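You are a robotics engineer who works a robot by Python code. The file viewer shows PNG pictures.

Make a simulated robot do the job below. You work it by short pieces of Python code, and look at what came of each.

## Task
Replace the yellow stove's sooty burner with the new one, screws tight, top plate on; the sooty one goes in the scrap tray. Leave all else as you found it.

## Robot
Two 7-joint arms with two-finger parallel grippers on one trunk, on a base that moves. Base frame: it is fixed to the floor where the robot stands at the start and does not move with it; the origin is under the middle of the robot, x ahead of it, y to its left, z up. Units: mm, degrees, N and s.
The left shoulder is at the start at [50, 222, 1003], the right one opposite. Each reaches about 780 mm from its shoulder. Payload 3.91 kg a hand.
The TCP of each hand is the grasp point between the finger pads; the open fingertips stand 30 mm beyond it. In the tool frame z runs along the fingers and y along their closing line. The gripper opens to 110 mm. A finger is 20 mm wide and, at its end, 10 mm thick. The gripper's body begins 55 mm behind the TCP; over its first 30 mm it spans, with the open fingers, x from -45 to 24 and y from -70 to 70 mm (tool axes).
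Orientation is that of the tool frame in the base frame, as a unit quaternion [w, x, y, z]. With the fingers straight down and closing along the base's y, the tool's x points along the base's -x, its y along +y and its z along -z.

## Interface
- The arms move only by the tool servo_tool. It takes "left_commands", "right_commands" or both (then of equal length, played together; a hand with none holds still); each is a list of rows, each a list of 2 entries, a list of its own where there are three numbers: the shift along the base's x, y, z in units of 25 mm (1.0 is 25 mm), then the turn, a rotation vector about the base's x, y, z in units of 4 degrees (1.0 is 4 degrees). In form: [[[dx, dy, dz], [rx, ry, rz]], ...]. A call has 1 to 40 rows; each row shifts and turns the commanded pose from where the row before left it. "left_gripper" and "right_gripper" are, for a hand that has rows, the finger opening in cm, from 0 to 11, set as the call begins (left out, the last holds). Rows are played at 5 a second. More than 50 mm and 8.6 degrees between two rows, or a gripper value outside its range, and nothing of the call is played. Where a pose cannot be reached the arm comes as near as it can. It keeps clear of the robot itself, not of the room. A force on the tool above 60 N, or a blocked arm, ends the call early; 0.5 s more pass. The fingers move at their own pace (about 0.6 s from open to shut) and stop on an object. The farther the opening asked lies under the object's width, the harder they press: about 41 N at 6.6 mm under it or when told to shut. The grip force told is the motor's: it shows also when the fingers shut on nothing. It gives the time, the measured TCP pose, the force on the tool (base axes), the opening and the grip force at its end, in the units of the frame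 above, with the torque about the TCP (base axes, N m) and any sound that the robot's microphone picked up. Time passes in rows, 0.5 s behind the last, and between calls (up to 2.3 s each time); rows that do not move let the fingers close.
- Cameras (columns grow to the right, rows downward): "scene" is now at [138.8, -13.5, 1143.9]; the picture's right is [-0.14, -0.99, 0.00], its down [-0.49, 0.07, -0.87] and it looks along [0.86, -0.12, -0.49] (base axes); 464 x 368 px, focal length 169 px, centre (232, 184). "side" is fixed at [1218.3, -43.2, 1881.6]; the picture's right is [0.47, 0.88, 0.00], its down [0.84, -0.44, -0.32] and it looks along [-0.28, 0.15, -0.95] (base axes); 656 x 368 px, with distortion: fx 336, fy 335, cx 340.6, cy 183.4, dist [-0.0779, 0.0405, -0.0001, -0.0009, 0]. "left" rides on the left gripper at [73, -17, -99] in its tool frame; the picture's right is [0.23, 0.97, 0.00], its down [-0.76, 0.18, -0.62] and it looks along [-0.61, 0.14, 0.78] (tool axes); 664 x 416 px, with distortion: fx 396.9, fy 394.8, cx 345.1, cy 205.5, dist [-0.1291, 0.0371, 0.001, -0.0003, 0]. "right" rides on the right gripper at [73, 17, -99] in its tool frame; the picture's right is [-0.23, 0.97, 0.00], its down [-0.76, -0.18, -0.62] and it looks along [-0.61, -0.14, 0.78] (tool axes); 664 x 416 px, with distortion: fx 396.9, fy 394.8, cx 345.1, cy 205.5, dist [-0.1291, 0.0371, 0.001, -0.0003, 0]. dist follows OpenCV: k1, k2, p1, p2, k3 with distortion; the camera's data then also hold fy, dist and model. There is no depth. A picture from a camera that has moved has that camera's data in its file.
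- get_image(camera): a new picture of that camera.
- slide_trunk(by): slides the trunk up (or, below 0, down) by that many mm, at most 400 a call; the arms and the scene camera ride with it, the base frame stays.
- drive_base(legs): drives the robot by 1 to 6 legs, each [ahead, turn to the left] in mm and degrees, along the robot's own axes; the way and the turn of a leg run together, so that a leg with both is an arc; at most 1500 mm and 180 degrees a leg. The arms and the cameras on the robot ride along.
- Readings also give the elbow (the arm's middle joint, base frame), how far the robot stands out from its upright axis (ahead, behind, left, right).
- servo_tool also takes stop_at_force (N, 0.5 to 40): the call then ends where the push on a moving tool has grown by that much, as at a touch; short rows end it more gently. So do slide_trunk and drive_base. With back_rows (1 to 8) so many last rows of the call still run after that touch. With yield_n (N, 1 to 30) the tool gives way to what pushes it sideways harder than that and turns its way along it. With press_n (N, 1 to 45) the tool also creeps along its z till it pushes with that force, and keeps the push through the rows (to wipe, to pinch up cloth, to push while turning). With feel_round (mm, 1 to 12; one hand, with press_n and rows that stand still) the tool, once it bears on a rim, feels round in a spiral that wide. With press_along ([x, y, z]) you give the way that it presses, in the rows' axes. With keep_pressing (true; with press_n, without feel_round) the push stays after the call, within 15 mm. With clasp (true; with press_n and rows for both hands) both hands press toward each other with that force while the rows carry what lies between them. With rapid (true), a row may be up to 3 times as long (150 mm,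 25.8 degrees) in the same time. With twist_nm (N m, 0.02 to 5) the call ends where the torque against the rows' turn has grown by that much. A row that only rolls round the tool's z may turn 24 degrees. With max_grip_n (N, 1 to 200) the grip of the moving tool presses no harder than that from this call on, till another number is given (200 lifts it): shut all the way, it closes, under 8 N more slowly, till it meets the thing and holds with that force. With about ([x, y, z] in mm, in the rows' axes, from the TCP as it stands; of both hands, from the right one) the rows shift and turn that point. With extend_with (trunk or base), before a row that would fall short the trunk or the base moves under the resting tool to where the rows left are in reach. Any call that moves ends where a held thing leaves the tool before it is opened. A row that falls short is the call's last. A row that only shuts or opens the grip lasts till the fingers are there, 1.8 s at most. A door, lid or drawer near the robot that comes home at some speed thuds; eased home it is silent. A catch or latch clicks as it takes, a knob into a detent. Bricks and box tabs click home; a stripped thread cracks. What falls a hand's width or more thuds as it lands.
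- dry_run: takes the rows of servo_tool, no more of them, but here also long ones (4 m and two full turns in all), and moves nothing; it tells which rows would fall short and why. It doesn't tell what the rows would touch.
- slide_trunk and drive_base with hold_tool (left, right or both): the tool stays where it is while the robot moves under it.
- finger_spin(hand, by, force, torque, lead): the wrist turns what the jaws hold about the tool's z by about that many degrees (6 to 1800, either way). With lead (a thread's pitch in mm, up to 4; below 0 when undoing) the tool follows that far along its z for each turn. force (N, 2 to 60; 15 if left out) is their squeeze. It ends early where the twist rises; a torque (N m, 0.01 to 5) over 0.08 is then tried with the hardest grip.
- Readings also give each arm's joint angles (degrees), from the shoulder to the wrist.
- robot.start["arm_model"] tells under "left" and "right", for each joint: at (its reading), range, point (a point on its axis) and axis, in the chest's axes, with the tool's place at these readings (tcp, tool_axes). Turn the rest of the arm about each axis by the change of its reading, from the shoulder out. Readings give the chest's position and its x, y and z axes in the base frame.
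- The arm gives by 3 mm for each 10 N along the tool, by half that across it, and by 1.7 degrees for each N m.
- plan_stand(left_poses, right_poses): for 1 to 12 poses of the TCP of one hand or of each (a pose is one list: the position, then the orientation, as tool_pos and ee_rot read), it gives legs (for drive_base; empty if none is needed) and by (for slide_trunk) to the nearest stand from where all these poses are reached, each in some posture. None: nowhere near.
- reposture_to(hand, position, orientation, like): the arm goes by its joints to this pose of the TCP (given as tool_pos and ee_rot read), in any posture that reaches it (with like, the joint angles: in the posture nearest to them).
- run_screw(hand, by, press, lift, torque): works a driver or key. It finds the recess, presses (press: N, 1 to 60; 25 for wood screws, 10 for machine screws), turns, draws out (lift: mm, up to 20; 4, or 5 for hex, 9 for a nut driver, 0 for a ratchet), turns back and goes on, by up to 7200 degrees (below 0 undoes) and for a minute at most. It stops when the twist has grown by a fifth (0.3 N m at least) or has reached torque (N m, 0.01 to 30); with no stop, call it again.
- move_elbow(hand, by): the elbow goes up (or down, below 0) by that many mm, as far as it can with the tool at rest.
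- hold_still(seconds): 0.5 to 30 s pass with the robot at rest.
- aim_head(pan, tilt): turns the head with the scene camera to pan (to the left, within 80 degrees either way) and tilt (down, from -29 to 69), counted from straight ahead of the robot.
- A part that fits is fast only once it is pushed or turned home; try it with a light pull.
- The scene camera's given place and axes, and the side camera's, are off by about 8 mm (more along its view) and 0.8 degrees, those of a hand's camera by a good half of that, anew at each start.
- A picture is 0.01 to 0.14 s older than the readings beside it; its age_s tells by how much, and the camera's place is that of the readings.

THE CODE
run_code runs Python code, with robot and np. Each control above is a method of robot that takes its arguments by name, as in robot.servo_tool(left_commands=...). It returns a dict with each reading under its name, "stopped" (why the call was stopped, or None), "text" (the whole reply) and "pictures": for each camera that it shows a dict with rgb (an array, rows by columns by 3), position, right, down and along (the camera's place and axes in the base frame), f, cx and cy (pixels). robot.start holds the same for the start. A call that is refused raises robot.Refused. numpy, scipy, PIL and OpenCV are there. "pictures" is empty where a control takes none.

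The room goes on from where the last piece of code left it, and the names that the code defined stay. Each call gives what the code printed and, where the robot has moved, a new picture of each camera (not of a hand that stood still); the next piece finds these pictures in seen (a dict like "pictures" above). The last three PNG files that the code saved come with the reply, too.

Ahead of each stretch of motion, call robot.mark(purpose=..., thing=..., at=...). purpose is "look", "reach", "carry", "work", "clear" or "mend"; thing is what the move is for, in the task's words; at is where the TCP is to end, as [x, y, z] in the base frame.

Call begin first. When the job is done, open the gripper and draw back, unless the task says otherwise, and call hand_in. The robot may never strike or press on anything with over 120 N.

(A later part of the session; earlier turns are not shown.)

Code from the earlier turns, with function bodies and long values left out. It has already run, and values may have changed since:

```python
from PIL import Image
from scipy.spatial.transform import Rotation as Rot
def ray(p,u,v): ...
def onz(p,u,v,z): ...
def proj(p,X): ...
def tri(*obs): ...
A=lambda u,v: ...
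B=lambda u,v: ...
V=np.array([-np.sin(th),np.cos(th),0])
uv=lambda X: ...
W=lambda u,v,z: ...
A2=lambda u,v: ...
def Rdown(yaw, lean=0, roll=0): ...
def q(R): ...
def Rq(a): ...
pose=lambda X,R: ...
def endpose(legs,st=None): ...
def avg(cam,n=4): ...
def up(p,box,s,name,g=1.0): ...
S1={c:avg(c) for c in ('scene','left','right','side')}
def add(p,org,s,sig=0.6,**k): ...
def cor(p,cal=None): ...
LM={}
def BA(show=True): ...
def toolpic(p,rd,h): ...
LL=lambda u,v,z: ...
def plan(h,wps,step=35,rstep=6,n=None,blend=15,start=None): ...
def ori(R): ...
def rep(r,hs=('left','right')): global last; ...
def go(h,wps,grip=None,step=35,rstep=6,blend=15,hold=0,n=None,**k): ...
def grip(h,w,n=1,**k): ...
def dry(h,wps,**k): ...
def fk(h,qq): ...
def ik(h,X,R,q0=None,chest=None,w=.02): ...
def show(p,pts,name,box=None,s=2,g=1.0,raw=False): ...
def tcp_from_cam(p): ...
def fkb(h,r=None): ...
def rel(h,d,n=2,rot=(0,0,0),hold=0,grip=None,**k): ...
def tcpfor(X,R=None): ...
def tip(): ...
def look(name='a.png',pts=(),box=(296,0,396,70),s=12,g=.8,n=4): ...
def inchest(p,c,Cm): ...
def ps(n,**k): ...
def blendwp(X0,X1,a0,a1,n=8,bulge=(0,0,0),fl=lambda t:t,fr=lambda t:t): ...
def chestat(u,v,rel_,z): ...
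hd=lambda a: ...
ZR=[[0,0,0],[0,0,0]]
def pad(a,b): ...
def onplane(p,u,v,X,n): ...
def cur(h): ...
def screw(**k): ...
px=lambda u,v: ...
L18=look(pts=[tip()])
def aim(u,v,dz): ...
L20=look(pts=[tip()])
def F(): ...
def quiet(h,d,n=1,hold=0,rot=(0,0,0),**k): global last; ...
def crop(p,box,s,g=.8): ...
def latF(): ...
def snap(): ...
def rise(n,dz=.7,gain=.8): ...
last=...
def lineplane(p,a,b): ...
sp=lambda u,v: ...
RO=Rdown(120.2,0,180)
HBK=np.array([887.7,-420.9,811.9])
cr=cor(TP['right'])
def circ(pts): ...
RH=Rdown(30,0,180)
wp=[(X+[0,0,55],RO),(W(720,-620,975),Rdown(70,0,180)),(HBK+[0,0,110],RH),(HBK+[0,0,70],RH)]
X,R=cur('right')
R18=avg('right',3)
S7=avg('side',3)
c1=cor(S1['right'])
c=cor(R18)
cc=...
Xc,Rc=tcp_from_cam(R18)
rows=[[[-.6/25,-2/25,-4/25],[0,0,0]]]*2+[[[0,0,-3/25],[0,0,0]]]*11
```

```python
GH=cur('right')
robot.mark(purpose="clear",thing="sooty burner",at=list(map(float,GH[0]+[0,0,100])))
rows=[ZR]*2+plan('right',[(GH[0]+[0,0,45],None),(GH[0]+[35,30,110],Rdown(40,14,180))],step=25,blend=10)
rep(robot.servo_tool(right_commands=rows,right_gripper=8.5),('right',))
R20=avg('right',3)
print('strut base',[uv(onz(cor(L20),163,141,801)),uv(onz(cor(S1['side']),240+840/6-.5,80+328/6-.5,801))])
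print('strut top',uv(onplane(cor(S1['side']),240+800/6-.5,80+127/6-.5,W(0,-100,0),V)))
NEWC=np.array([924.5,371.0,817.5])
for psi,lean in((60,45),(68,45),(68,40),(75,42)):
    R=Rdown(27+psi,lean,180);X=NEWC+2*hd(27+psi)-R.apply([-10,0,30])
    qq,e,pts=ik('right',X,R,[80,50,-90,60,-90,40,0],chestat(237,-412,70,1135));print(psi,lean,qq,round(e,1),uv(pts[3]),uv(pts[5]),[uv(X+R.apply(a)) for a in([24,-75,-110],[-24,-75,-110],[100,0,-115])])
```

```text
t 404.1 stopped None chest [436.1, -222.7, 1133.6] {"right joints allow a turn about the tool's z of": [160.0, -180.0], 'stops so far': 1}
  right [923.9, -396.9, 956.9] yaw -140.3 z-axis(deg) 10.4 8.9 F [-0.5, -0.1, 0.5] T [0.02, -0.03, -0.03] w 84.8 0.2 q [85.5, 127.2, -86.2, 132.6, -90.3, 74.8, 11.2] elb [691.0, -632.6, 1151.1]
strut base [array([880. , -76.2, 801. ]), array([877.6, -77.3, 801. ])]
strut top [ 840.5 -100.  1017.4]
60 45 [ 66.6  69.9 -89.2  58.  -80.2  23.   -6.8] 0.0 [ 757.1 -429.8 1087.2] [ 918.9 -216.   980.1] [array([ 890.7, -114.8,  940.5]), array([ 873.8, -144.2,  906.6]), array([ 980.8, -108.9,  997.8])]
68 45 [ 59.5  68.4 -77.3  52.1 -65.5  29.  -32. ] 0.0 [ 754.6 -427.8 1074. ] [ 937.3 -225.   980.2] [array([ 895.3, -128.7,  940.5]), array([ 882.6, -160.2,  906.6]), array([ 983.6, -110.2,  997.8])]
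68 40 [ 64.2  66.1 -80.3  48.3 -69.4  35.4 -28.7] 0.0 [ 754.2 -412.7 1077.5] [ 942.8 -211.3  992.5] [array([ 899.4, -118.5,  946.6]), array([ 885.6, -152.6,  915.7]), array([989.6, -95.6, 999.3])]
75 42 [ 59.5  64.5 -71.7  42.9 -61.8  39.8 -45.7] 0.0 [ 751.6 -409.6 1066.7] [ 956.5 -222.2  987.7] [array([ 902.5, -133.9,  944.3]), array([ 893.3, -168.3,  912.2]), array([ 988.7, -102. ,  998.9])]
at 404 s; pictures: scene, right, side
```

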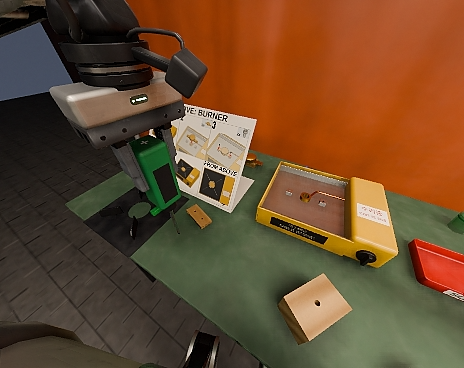

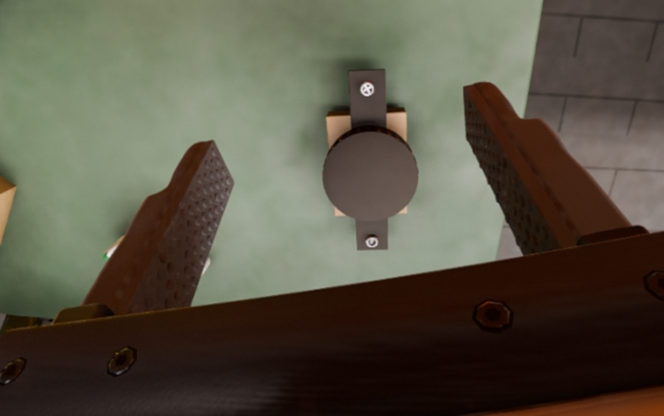

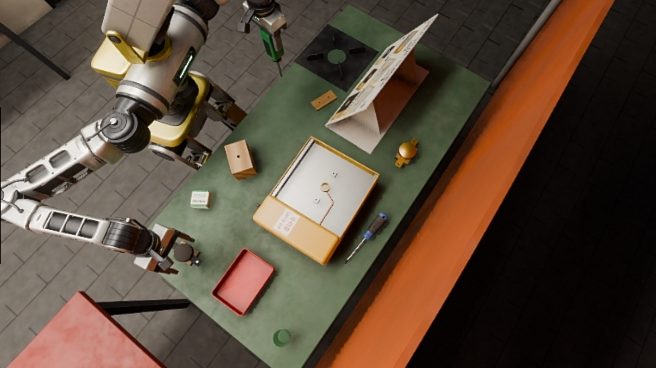

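```python
RN=Rdown(91,40,180);XN=NEWC+2*hd(91)-RN.apply([-10,0,30])
robot.mark(purpose="reach",thing="new burner",at=list(map(float,XN)))
ST15=last['robot x, y, heading']
r=robot.drive_base(legs=[[-58,0],[0,52]]);rep(r);print(r['robot x, y, heading'],uv([*r['robot x, y, heading'][:2],0]))
R21=avg('right',4)
```

```text
t 407.4 stopped None chest [396.5, -262.6, 1133.4] {'stops so far': 1}
  left [194.9, 6.8, 1112.9] yaw -199.1 z-axis(deg) 0.1 -0.0 F [-0.3, 0.7, -2.8] T [0.02, -0.02, -0.02] w 42.1 40.8 q [117.3, 51.6, -81.0, 126.8, -57.4, 103.0, -34.9] elb [-69.6, -83.3, 1228.1]
  right [839.2, 6.4, 956.0] yaw -88.7 z-axis(deg) -0.6 13.7 F [0.4, 0.3, -0.5] T [0.01, -0.04, 0.01] w 84.8 0.1 q [85.4, 127.2, -86.2, 132.3, -90.1, 74.6, 10.5] elb [876.8, -322.7, 1147.8]
[397.9, -265.7, 96.1] [ 233.9 -417.4    0. ]
at 407 s; pictures: scene, right, left, side
```

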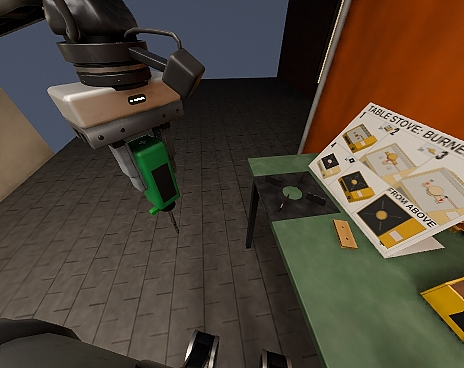

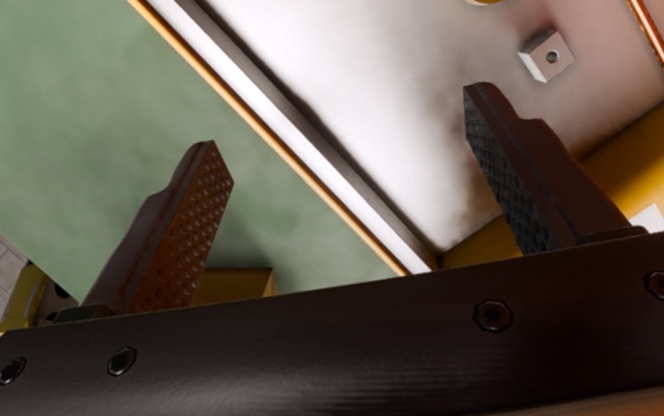

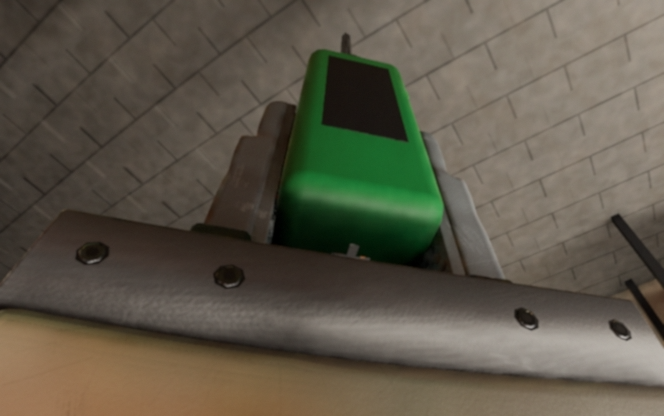

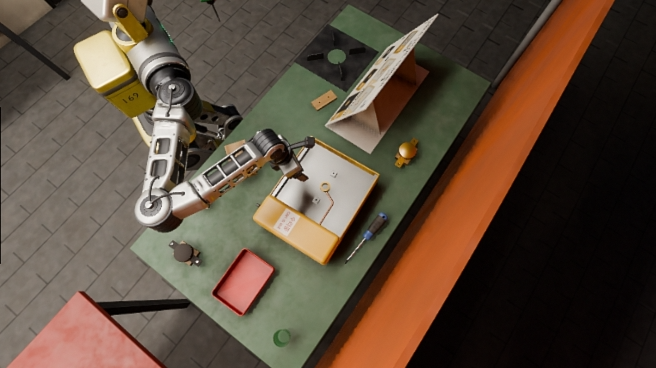

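```python
from scipy.spatial import cKDTree
obs=[W(697+t*156,v,800+t*262) for t in np.linspace(0,1,60) for v in np.arange(-161,260,6)]+[W(697+t*156+s*(880-697-t*156)*(1-t)**.2,-77,800+t*262*.85) for t in np.linspace(0,1,40) for s in np.linspace(0,1,20)]
KP=cKDTree(obs)
su,sv=hd(30.2),hd(120.2);SC=np.array([913.4,63.2,0])
KS=cKDTree([SC+a*su+b*sv+[0,0,875] for a in np.linspace(-131,131,50) for b in (120,)]+[SC+a*su+b*sv+[0,0,875] for a in(-131,131) for b in np.linspace(-120,120,50)]+[SC+a*su+b*sv+[0,0,892] for a in np.linspace(-131,131,50) for b in np.linspace(-210,-112,20)])
HP=np.array([[x,y,z] for x in(-24,24) for y in(-72,0,72) for z in(-55,-110)]+[[-45,y,z] for y in(-25,25) for z in(-55,-100)]+[[102,17,-113],[75,17,-88],[80,17,-135]]+[[x,y,30] for x in(-10,10) for y in(-53,53)])
def clear(h,wps):
    X,R=cur(h);qq=None;m=[]
    for r_ in plan(h,wps,n=20):
        X=X+np.array(r_[0])*25;R=Rot.from_rotvec(np.radians(np.array(r_[1])*4))*R
        qq,e,pts=ik(h,X,R,qq);hp=X+R.apply(HP);fa=np.linspace(pts[3],pts[5],10)
        m.append([KP.query(hp)[0].min(),KP.query(fa)[0].min()-55,KS.query(hp)[0].min(),KS.query(fa)[0].min()-55,-e])
    print(np.min(m,0))
V1=np.array([912,55,965.])
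wp=[(W(968,-235,950),RN),(XN+[0,-12,62],RN)]
clear('right',[(V1,RN)]+wp+[(XN,RN)]);dry('right',[(V1,RN)]+wp+[(XN,RN)])
```

```text
[47.9 43.  39.  65.2 -0. ]
every row is in reach
at 407 s; pictures: scene, side
```

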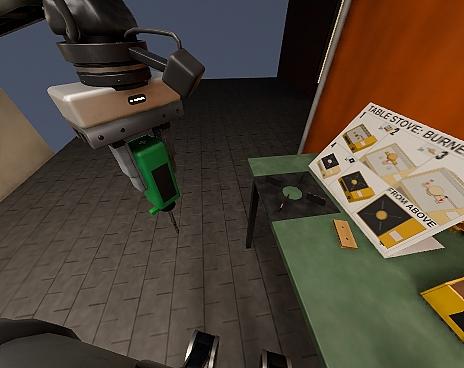

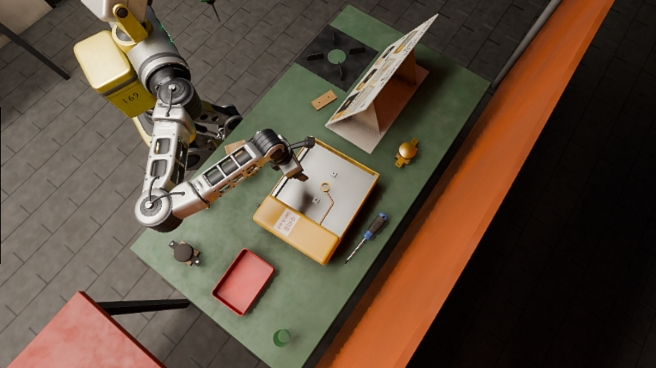

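```python
go('right',[(V1,RN)],step=30,rstep=6)
R22=avg('right',4);up(R22,(260,40,480,290),5,'b.png',.8)
go('right',wp,step=30,blend=25)
X,R=cur('right');print(X,ori(R))
R23=avg('right',4)
show(R23,[LM['e1'],LM['e2']]+[NEWC+[29.3*np.cos(a),29.3*np.sin(a),16] for a in np.linspace(0,6.28,13)],'a.png',(240,10,480,290),4,.8)
```

```text
t 409.1 stopped None chest [396.9, -263.7, 1134.1] {"right joints allow a turn about the tool's z of": [180.0, -160.0], 'stops so far': 1}
  right [912.6, 56.2, 964.2] yaw -89.0 z-axis(deg) -0.6 40.1 F [0.0, -0.3, -0.7] T [0.02, 0.02, 0.03] w 84.8 0.0 q [96.8, 133.1, -97.2, 119.9, -88.7, 50.6, -10.1] elb [863.1, -352.9, 1109.0]
t 412.5 stopped None chest [397.0, -263.6, 1133.7] {"right joints allow a turn about the tool's z of": [190.0, -160.0], 'stops so far': 1}
  right [925.3, 348.9, 908.4] yaw -88.9 z-axis(deg) -0.7 39.5 F [0.4, 0.1, -0.5] T [-0.02, 0.02, -0.02] w 84.8 0.1 q [90.0, 71.1, -108.2, 59.2, -71.6, 35.5, -13.6] elb [873.5, -46.1, 1128.3]
[924.7 349.2 908. ] yaw -88.9 z-axis(deg) -0.7 39.6
at 413 s; pictures: scene, right, side, b.png, a.png
```

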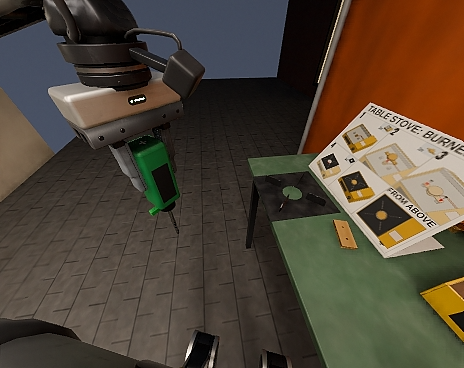

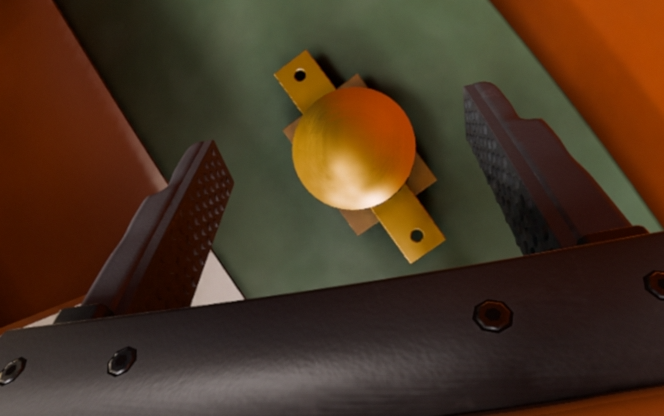

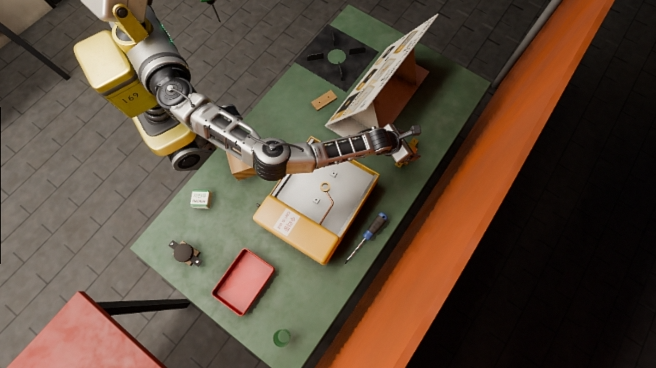

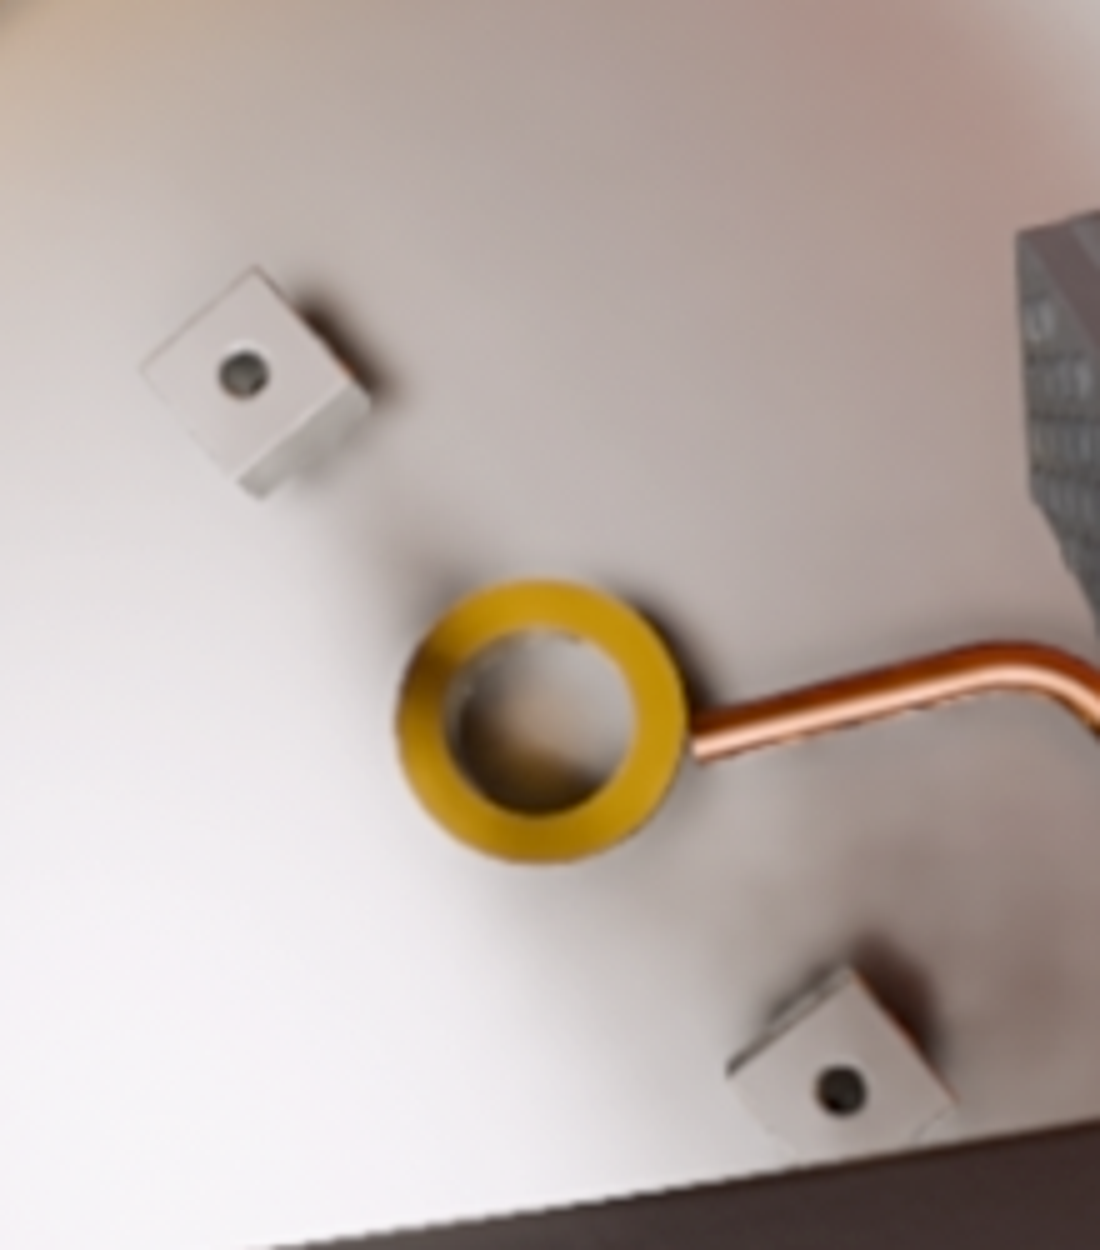

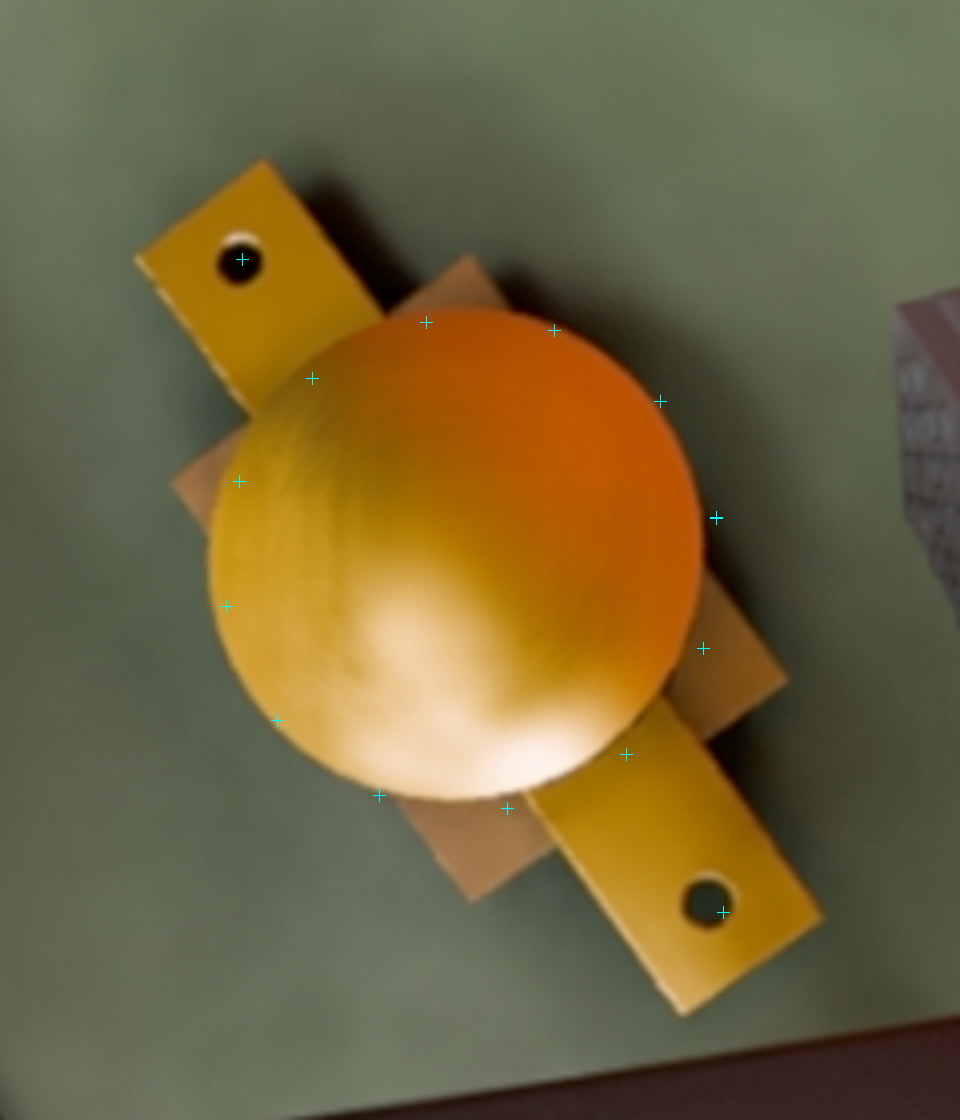

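```python
def pair(p,a,b,z):
    c=cor(p);A_=onz(c,*a,z);B_=onz(c,*b,z);print(z,A_,B_,'mid',(A_+B_)/2,'len %.2f dir %.2f'%(np.linalg.norm(A_-B_),np.degrees(np.arctan2(*(A_-B_)[1::-1]))));return A_,B_
cp=lambda org,s,u,v:(org[0]+u/s-.5,org[1]+v/s-.5)
for z in(856,859): B1,B2=pair(R22,cp((260,40),5,244,373),cp((260,40),5,842,1090),z)
for z in(815,817.5): E1,E2=pair(R23,cp((240,10),4,240,259),cp((240,10),4,708,900),z)
pair(R22,cp((260,40),5,446,721),cp((260,40),5,636,721),855);pair(R22,cp((260,40),5,816,1090),cp((260,40),5,868,1090),859);pair(R23,cp((240,10),4,681,900),cp((240,10),4,737,900),817.5)
NEWC=(E1+E2)/2;XN=NEWC+2*hd(91)-RN.apply([-10,0,30])
go('right',[(XN+[0,0,25],RN),(XN,RN)],step=12,blend=5)
X,R=cur('right');print(X,XN,ori(R))
R24=avg('right',3);show(R24,[E1,E2]+[NEWC+[29.3*np.cos(a),29.3*np.sin(a),16] for a in np.linspace(0,6.28,13)],'a.png',None,2,.8)
```

```text
856 [886.7 109.3 856. ] [939.5  18.3 856. ] mid [913.1  63.8 856. ] len 105.21 dir 120.08
859 [887.3 108.4 859. ] [939.3  18.6 859. ] mid [913.3  63.5 859. ] len 103.77 dir 120.08
815 [899.8 420.  815. ] [946.1 326.  815. ] mid [923. 373. 815.] len 104.73 dir 116.26
817.5 [900.3 419.  817.5] [946.1 326.2 817.5] mid [923.2 372.6 817.5] len 103.44 dir 116.26
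855 [903.   65.8 855. ] [923.9  62.1 855. ] mid [913.5  63.9 855. ] len 21.24 dir 170.13
859 [936.6  19.1 859. ] [942.1  18.2 859. ] mid [939.3  18.6 859. ] len 5.56 dir 171.17
817.5 [942.7 326.8 817.5] [949.6 325.7 817.5] mid [946.2 326.2 817.5] len 6.95 dir 171.03
t 414.4 stopped None chest [397.0, -263.6, 1133.7] {"right joints allow a turn about the tool's z of": [210.0, -150.0], 'stops so far': 1}
  right [922.9, 363.6, 848.4] yaw -88.8 z-axis(deg) -0.8 40.0 F [-0.6, 0.5, 0.3] T [0.03, 0.0, 0.0] w 84.8 0.0 q [77.5, 64.0, -103.5, 48.3, -60.7, 29.7, -24.0] elb [854.1, -17.4, 1096.2]
[922.7 363.4 847.8] [923.3 363.  846.9] yaw -88.9 z-axis(deg) -0.7 40.1
at 414 s; pictures: scene, right, side, a.png
```

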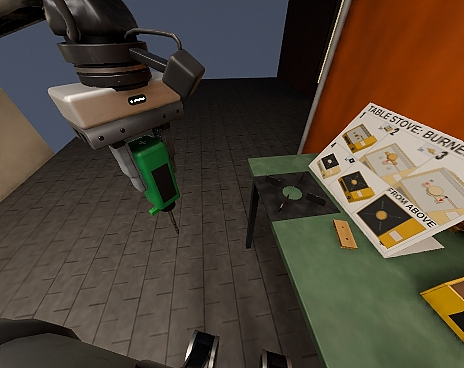

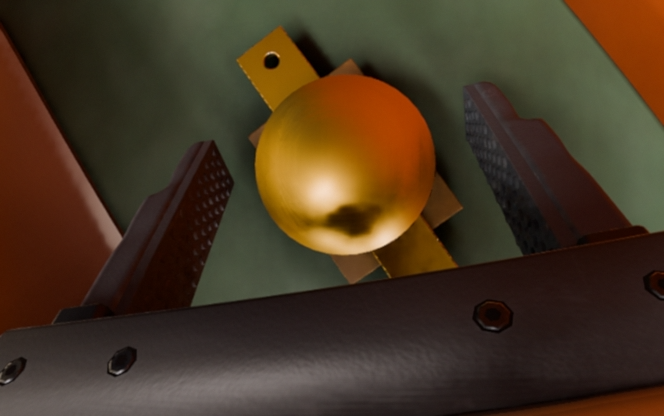

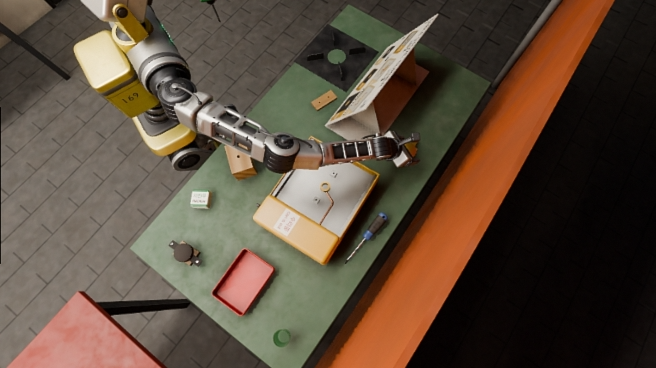

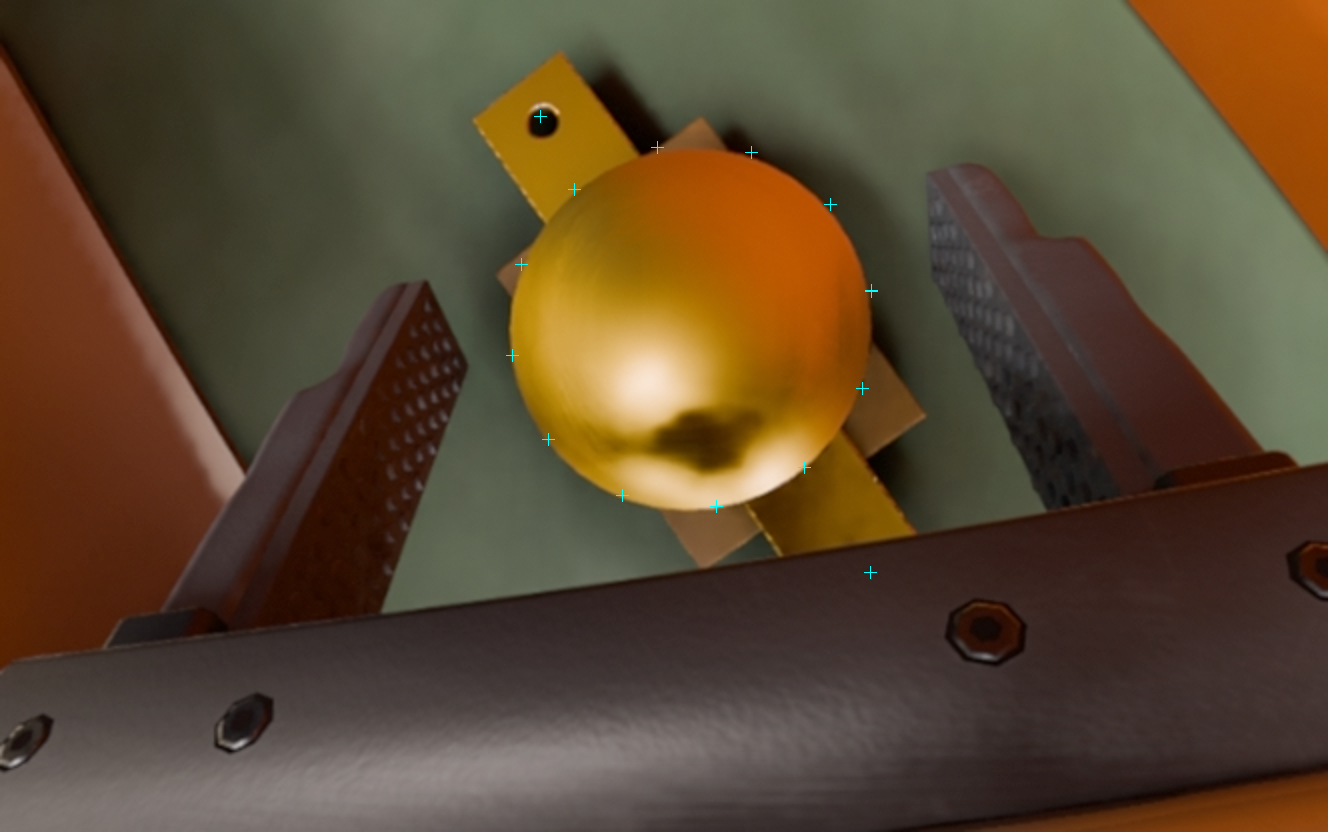

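```python
quiet('right',[0,0,-1],1,4,right_gripper=0,max_grip_n=200);rep(last,('right',))
GN=cur('right');R25=avg('right',3)
robot.mark(purpose="carry",thing="new burner",at=[914,54,891])
go('right',[(GN[0]+[0,0,35],None)],step=10)
R26=avg('right',3);show(R26,[],'a.png',None,2,.8)
```

```text
415.5 [0, 0, -1] [923.8, 361.8, 848.0] Fm [-0.14, -0.05, -0.03] T [0.03, 0.01, 0.03]  
t 415.5 stopped None chest [396.9, -263.6, 1133.7] {'left_mean force': [-0.16, -0.1, -3.26], 'right_mean force': [-0.14, -0.05, -0.03], "right joints allow a turn about the tool's z of": [210.0, -150.0], 'stops so far': 1}
  right [923.8, 361.8, 848.0] yaw -89.4 z-axis(deg) -0.5 40.2 F [0.4, 0.1, 0.6] T [0.03, 0.01, 0.03] w 56.7 41.3 q [77.6, 64.1, -103.9, 48.7, -61.2, 29.2, -22.9] elb [854.2, -17.5, 1096.9]
t 416.8 stopped stopped in row 6 (right hand): the held thing left the tool; the commanded pose is now the measured one chest [396.9, -263.6, 1133.7] {"right joints allow a turn about the tool's z of": [210.0, -150.0], 'stops so far': 1, 'stopped in row 6 (right hand)': 'the held thing left the tool; the commanded pose is now the measured one'}
  right [923.9, 360.9, 879.3] yaw -88.9 z-axis(deg) -0.7 40.3 F [0.6, 0.0, -0.2] T [-0.04, -0.01, 0.02] w 0.1 29.7 q [83.2, 67.0, -105.3, 53.0, -66.1, 32.0, -18.7] elb [864.1, -28.1, 1114.1]
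at 417 s; pictures: scene, right, side, a.png
```

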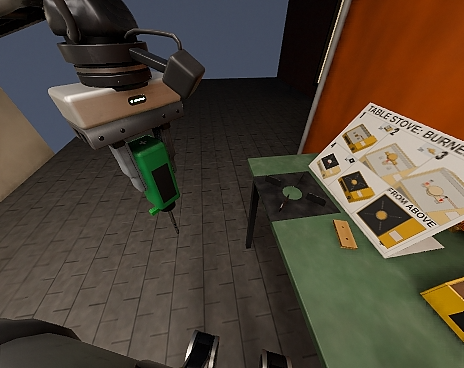

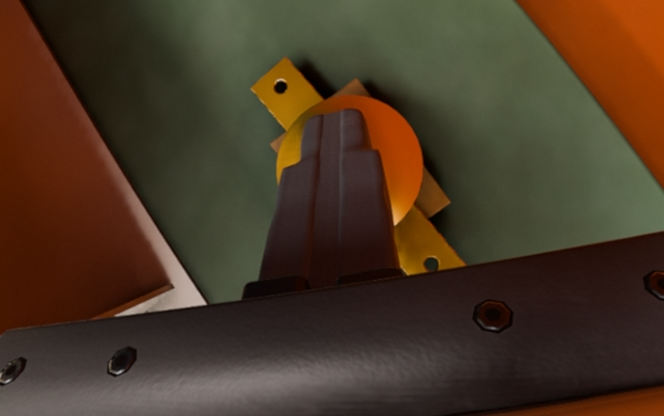

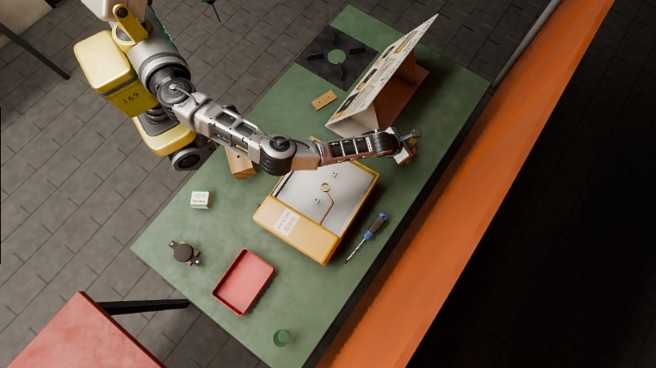

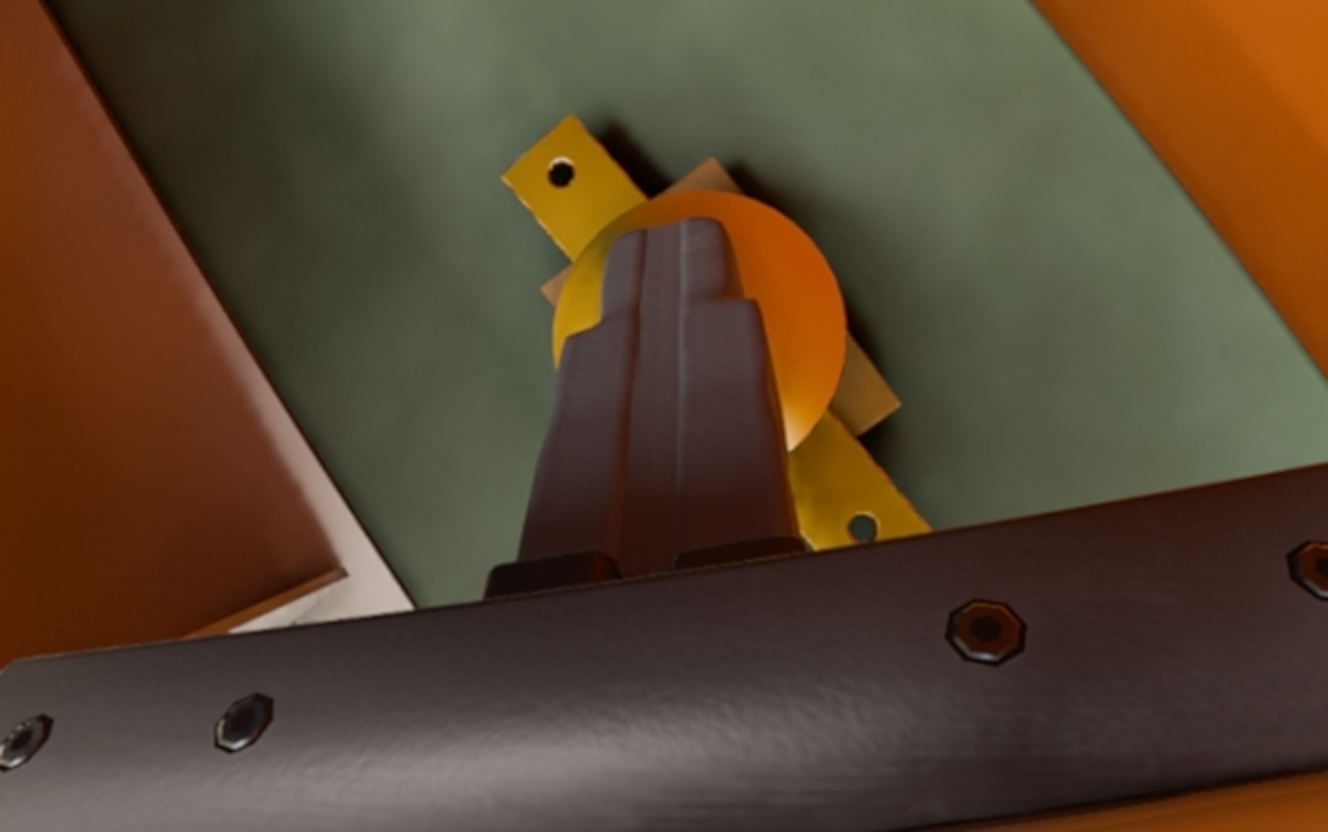

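```python
show(R25,[E1,E2],'a.png',(200,0,500,300),4,.6)
E1,E2=pair(R26,cp((0,0),2,561,172),cp((0,0),2,863,527),816.5)
up(R25,(200,0,500,300),4,'b.png',.45)
up(L18,(0,0,130,130),8,'c.png',.6)
```

```text
816.5 [895.1 417.4 816.5] [948.4 327.7 816.5] mid [921.7 372.5 816.5] len 104.28 dir 120.71
at 417 s; pictures: a.png, b.png, c.png
```

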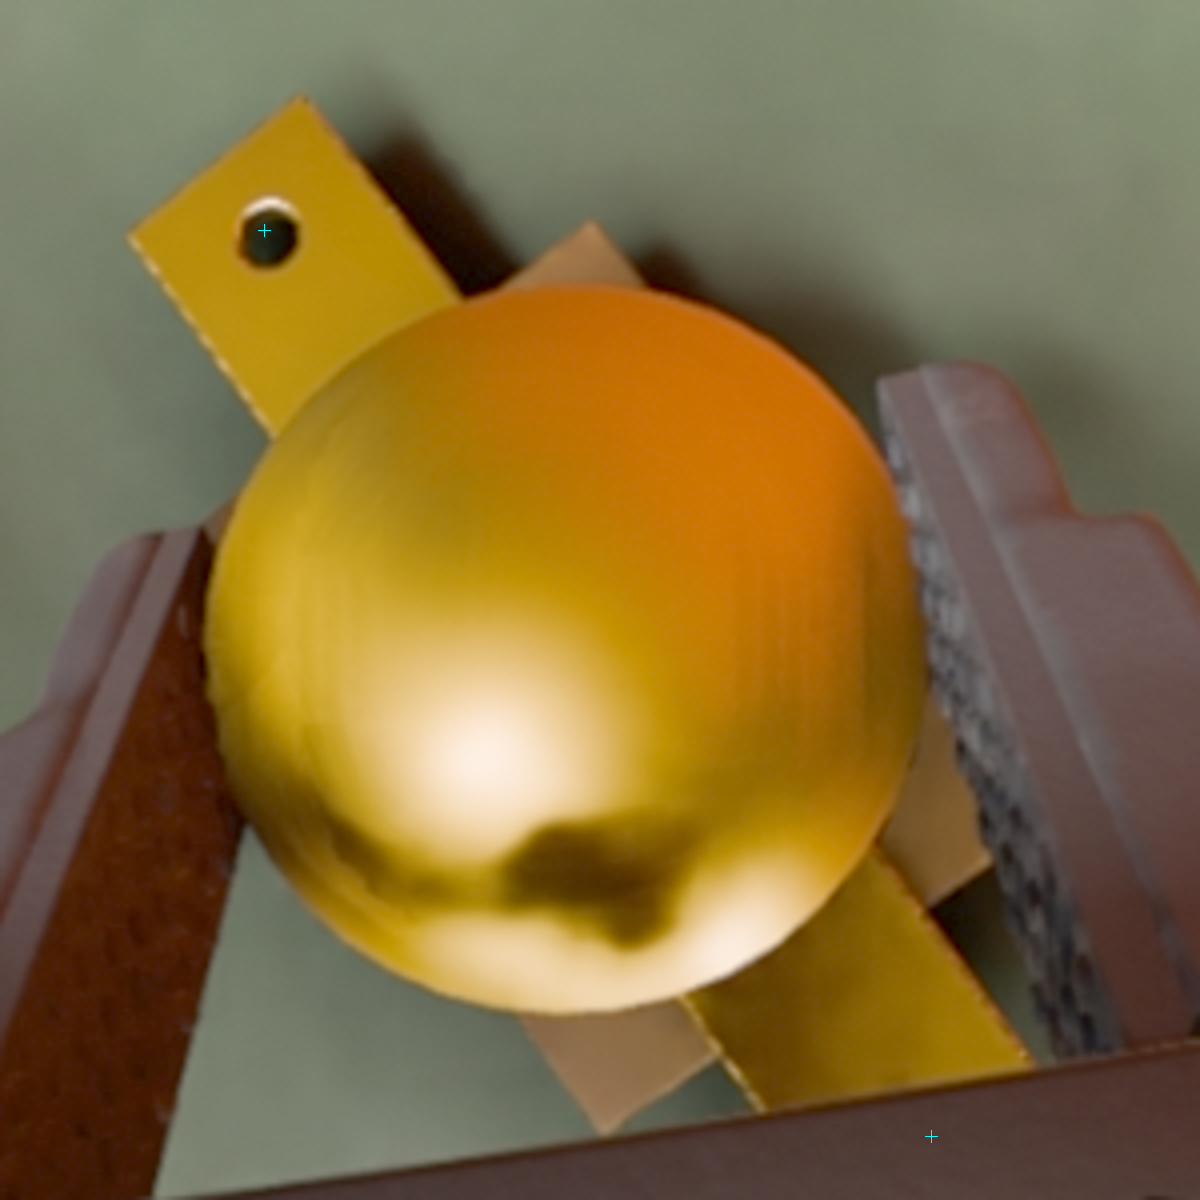

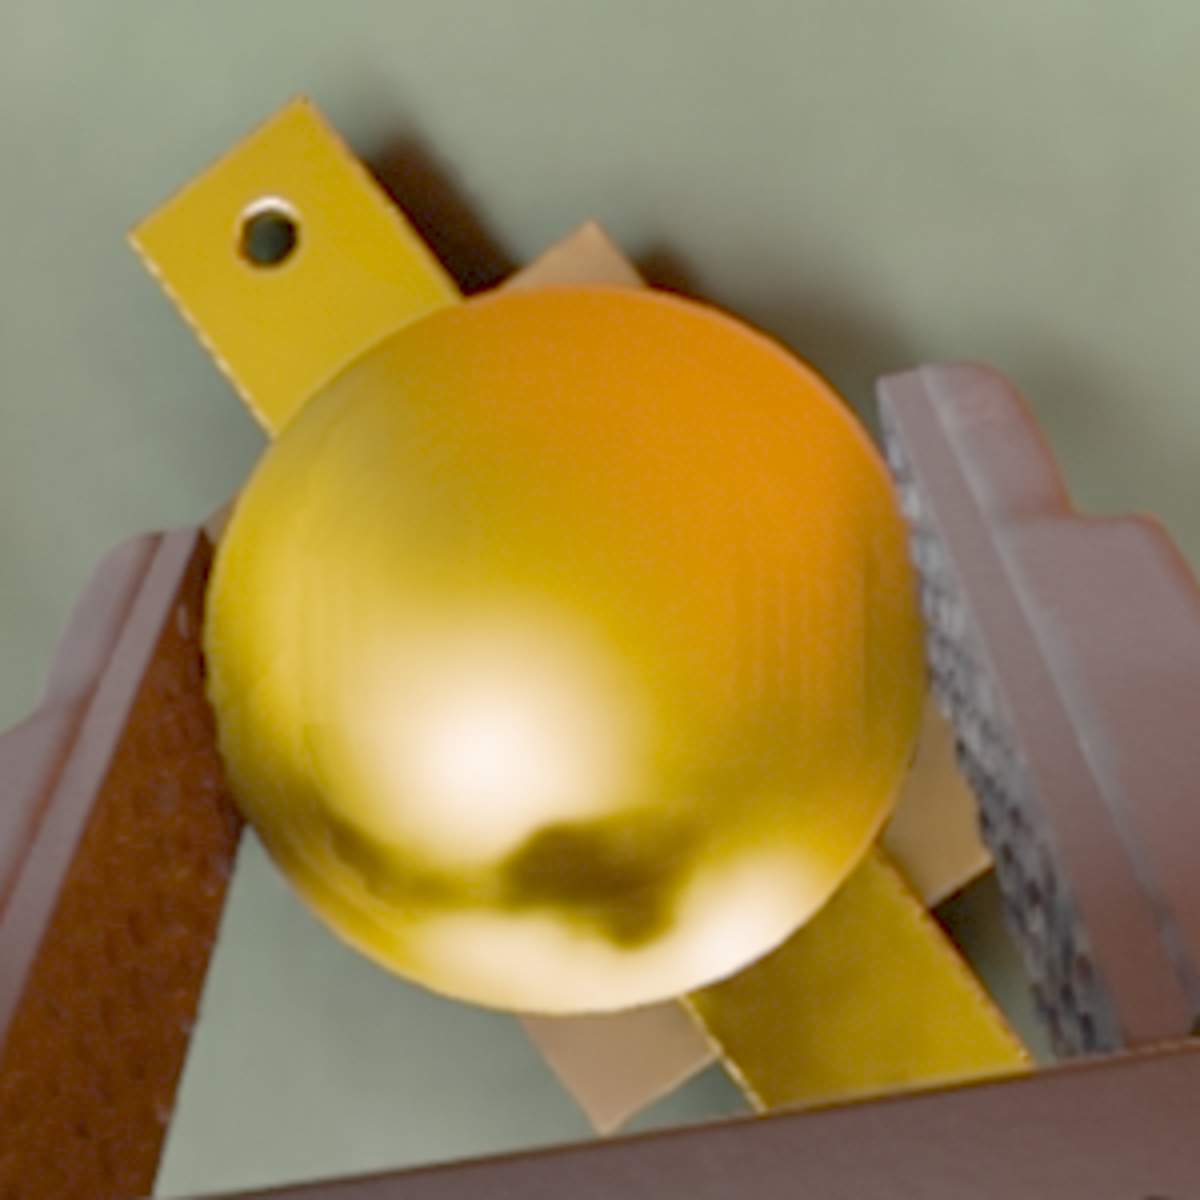

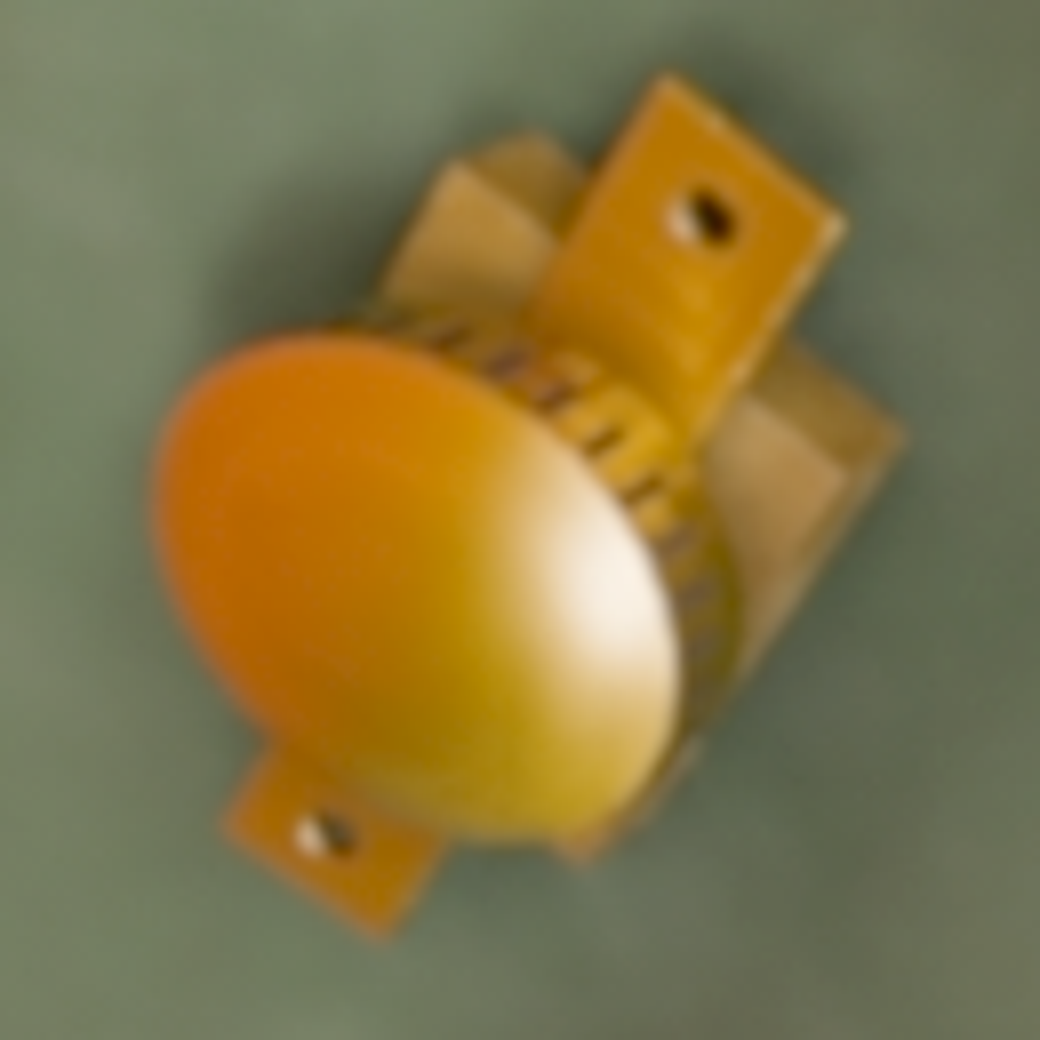

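```python
c=cor(R25);Xc,Rc=tcp_from_cam(R25)
for z in(829,831,833,835):
    cc=circ([onz(c,*cp((200,0),4,u,v),z) for u,v in((204,640),(566,284),(929,640),(570,1014),(300,405),(830,400),(330,925),(830,905))])
    print(z,cc,[Rc.inv().apply(np.array([cc[0],cc[1],zz])-Xc) for zz in(z,z-16)])
print(tri((cor(R23),*cp((240,10),4,240,259)),(cor(R24),*cp((0,0),2,543,120)),(cor(L18),*cp((0,0),8,326,833))))
print('block',tri((cor(R23),*cp((240,10),4,789,680)),(cor(L18),*cp((0,0),8,453,160))),tri((cor(R23),*cp((240,10),4,472,905)),(cor(L18),*cp((0,0),8,852,470))))
print('ear',tri((cor(R23),*cp((240,10),4,825,916)),(cor(L18),*cp((0,0),8,664,70))),tri((cor(R23),*cp((240,10),4,683,1017)),(cor(L18),*cp((0,0),8,850,222))))
for z in (831,834,837):
    print(circ([onz(cor(L18),*cp((0,0),8,u,v),z) for u,v in((152,500),(320,334),(683,690),(520,843),(560,425),(260,720))]))
print(onz(cor(R23),*cp((240,10),4,469,252),813),onz(cor(R26),*cp((0,0),2,712,156),813),onz(cor(R23),*cp((240,10),4,789,680),813),onz(cor(R26),*cp((0,0),2,902,405),813))
```

```text
829 [922.4 373.   30.4] [array([-3.6, -1.1, 20.6]), array([-13.9,  -1.1,  32.9])]
831 [922.6 372.7  29.9] [array([-2.5, -0.9, 18.9]), array([-12.8,  -0.8,  31.2])]
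833 [922.9 372.4  29.4] [array([-1.5, -0.6, 17.2]), array([-11.8,  -0.6,  29.4])]
835 [923.2 372.1  28.9] [array([-0.4, -0.3, 15.5]), array([-10.7,  -0.3,  27.7])]
(array([899.8, 420.9, 811.4]), [0.8, 0.8, 1.5])
block (array([961.9, 352.3, 808.1]), [0.5, 0.5]) (array([916.4, 329.6, 807.6]), [0.9, 0.9])
ear (array([961.5, 321.4, 810.9]), [0.8, 0.8]) (array([941.2, 311.2, 810.8]), [0.5, 0.5])
[924.3 370.7  29.8]
[924.6 368.2  29.5]
[925.  365.7  29.3]
[929.9 415.1 813. ] [929.4 414.9 813. ] [960.9 352.  813. ] [961.1 352.2 813. ]
at 417 s; pictures: none, as the robot has not moved
```

```python
NEWC=(E1+E2)/2;XN2=np.array([NEWC[0],NEWC[1],813.])+5*hd(91)-RN.apply([-10,0,30])
robot.mark(purpose="mend",thing="new burner",at=list(map(float,XN2)))
X,R=cur('right')
rows=[ZR]+plan('right',[(XN2+[0,0,24],RN),(XN2,RN)],step=5,blend=3)
rep(robot.servo_tool(right_commands=rows,right_gripper=8,stop_at_force=4),('right',))
print(cur('right')[0],XN2)
R27=avg('right',2)
```

```text
t 419.9 stopped None chest [397.0, -263.6, 1133.7] {"right joints allow a turn about the tool's z of": [220.0, -150.0], 'stops so far': 1}
  right [922.2, 366.1, 841.6] yaw -88.9 z-axis(deg) -0.7 40.3 F [-0.1, 0.5, 0.1] T [0.0, 0.03, -0.04] w 80.4 0.0 q [75.8, 63.0, -102.0, 46.7, -60.1, 29.3, -25.0] elb [851.8, -13.5, 1092.4]
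[922.6 366.4 842.1] [921.8 365.9 842.4]
at 420 s; pictures: scene, right, side
```

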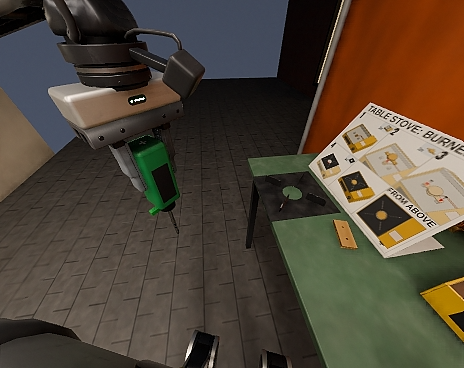

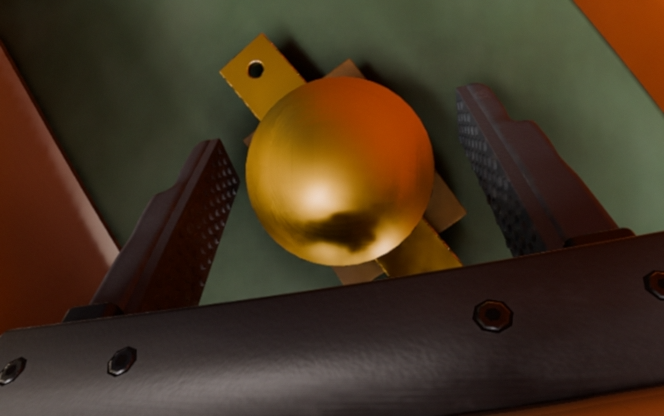

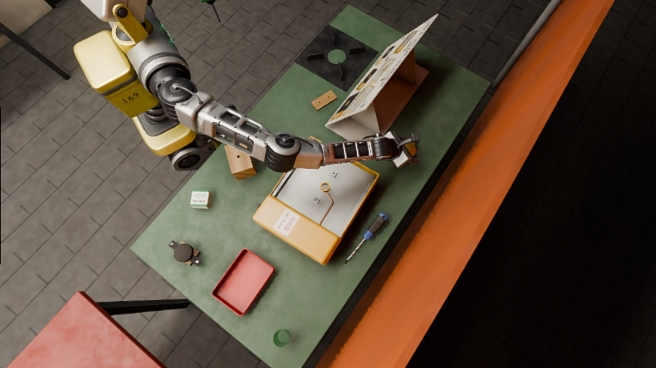

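```python
quiet('right',[0,0,0],1,4,right_gripper=0,max_grip_n=25);rep(last,('right',))
GN=cur('right');R25=avg('right',2)
quiet('right',[0,0,8],5,3);rep(last,('right',))
R26=avg('right',2)
Image.fromarray(np.hstack([crop(p,(200,0,500,300),2.5,.6) for p in(R25,R26)])).save('a.png')
```

```text
422.6 [0, 0, 0] [922.3, 367.7, 842.4] Fm [0.26, -0.08, 0.25] T [0.02, -0.03, 0.0]  
t 422.6 stopped None chest [396.9, -263.6, 1133.7] {'left_mean force': [0.1, 0.0, -3.09], 'right_mean force': [0.26, -0.08, 0.25], "right joints allow a turn about the tool's z of": [220.0, -150.0], 'stops so far': 1}
  right [922.3, 367.7, 842.4] yaw -89.0 z-axis(deg) -0.6 40.2 F [-0.1, -0.5, -0.3] T [0.02, -0.03, 0.0] w 56.6 22.4 q [75.8, 62.7, -101.9, 46.4, -60.1, 29.4, -25.0] elb [848.6, -12.4, 1090.7]
424.3 [0, 0, 8] [922.6, 367.3, 850.3] Fm [-0.12, -0.21, -1.45] T [0.01, -0.02, 0.0]  
t 424.3 stopped None chest [397.1, -263.5, 1133.7] {'left_mean force': [0.02, 0.26, -3.28], 'right_mean force': [-0.12, -0.21, -1.45], "right joints allow a turn about the tool's z of": [210.0, -150.0], 'stops so far': 1}
  right [922.6, 367.3, 850.3] yaw -89.0 z-axis(deg) -0.6 40.2 F [0.3, -0.4, -1.4] T [0.01, -0.02, 0.0] w 56.6 22.4 q [77.4, 63.4, -102.7, 47.7, -61.7, 29.9, -23.2] elb [850.9, -16.1, 1094.6]
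at 424 s; pictures: scene, right, side, a.png
```

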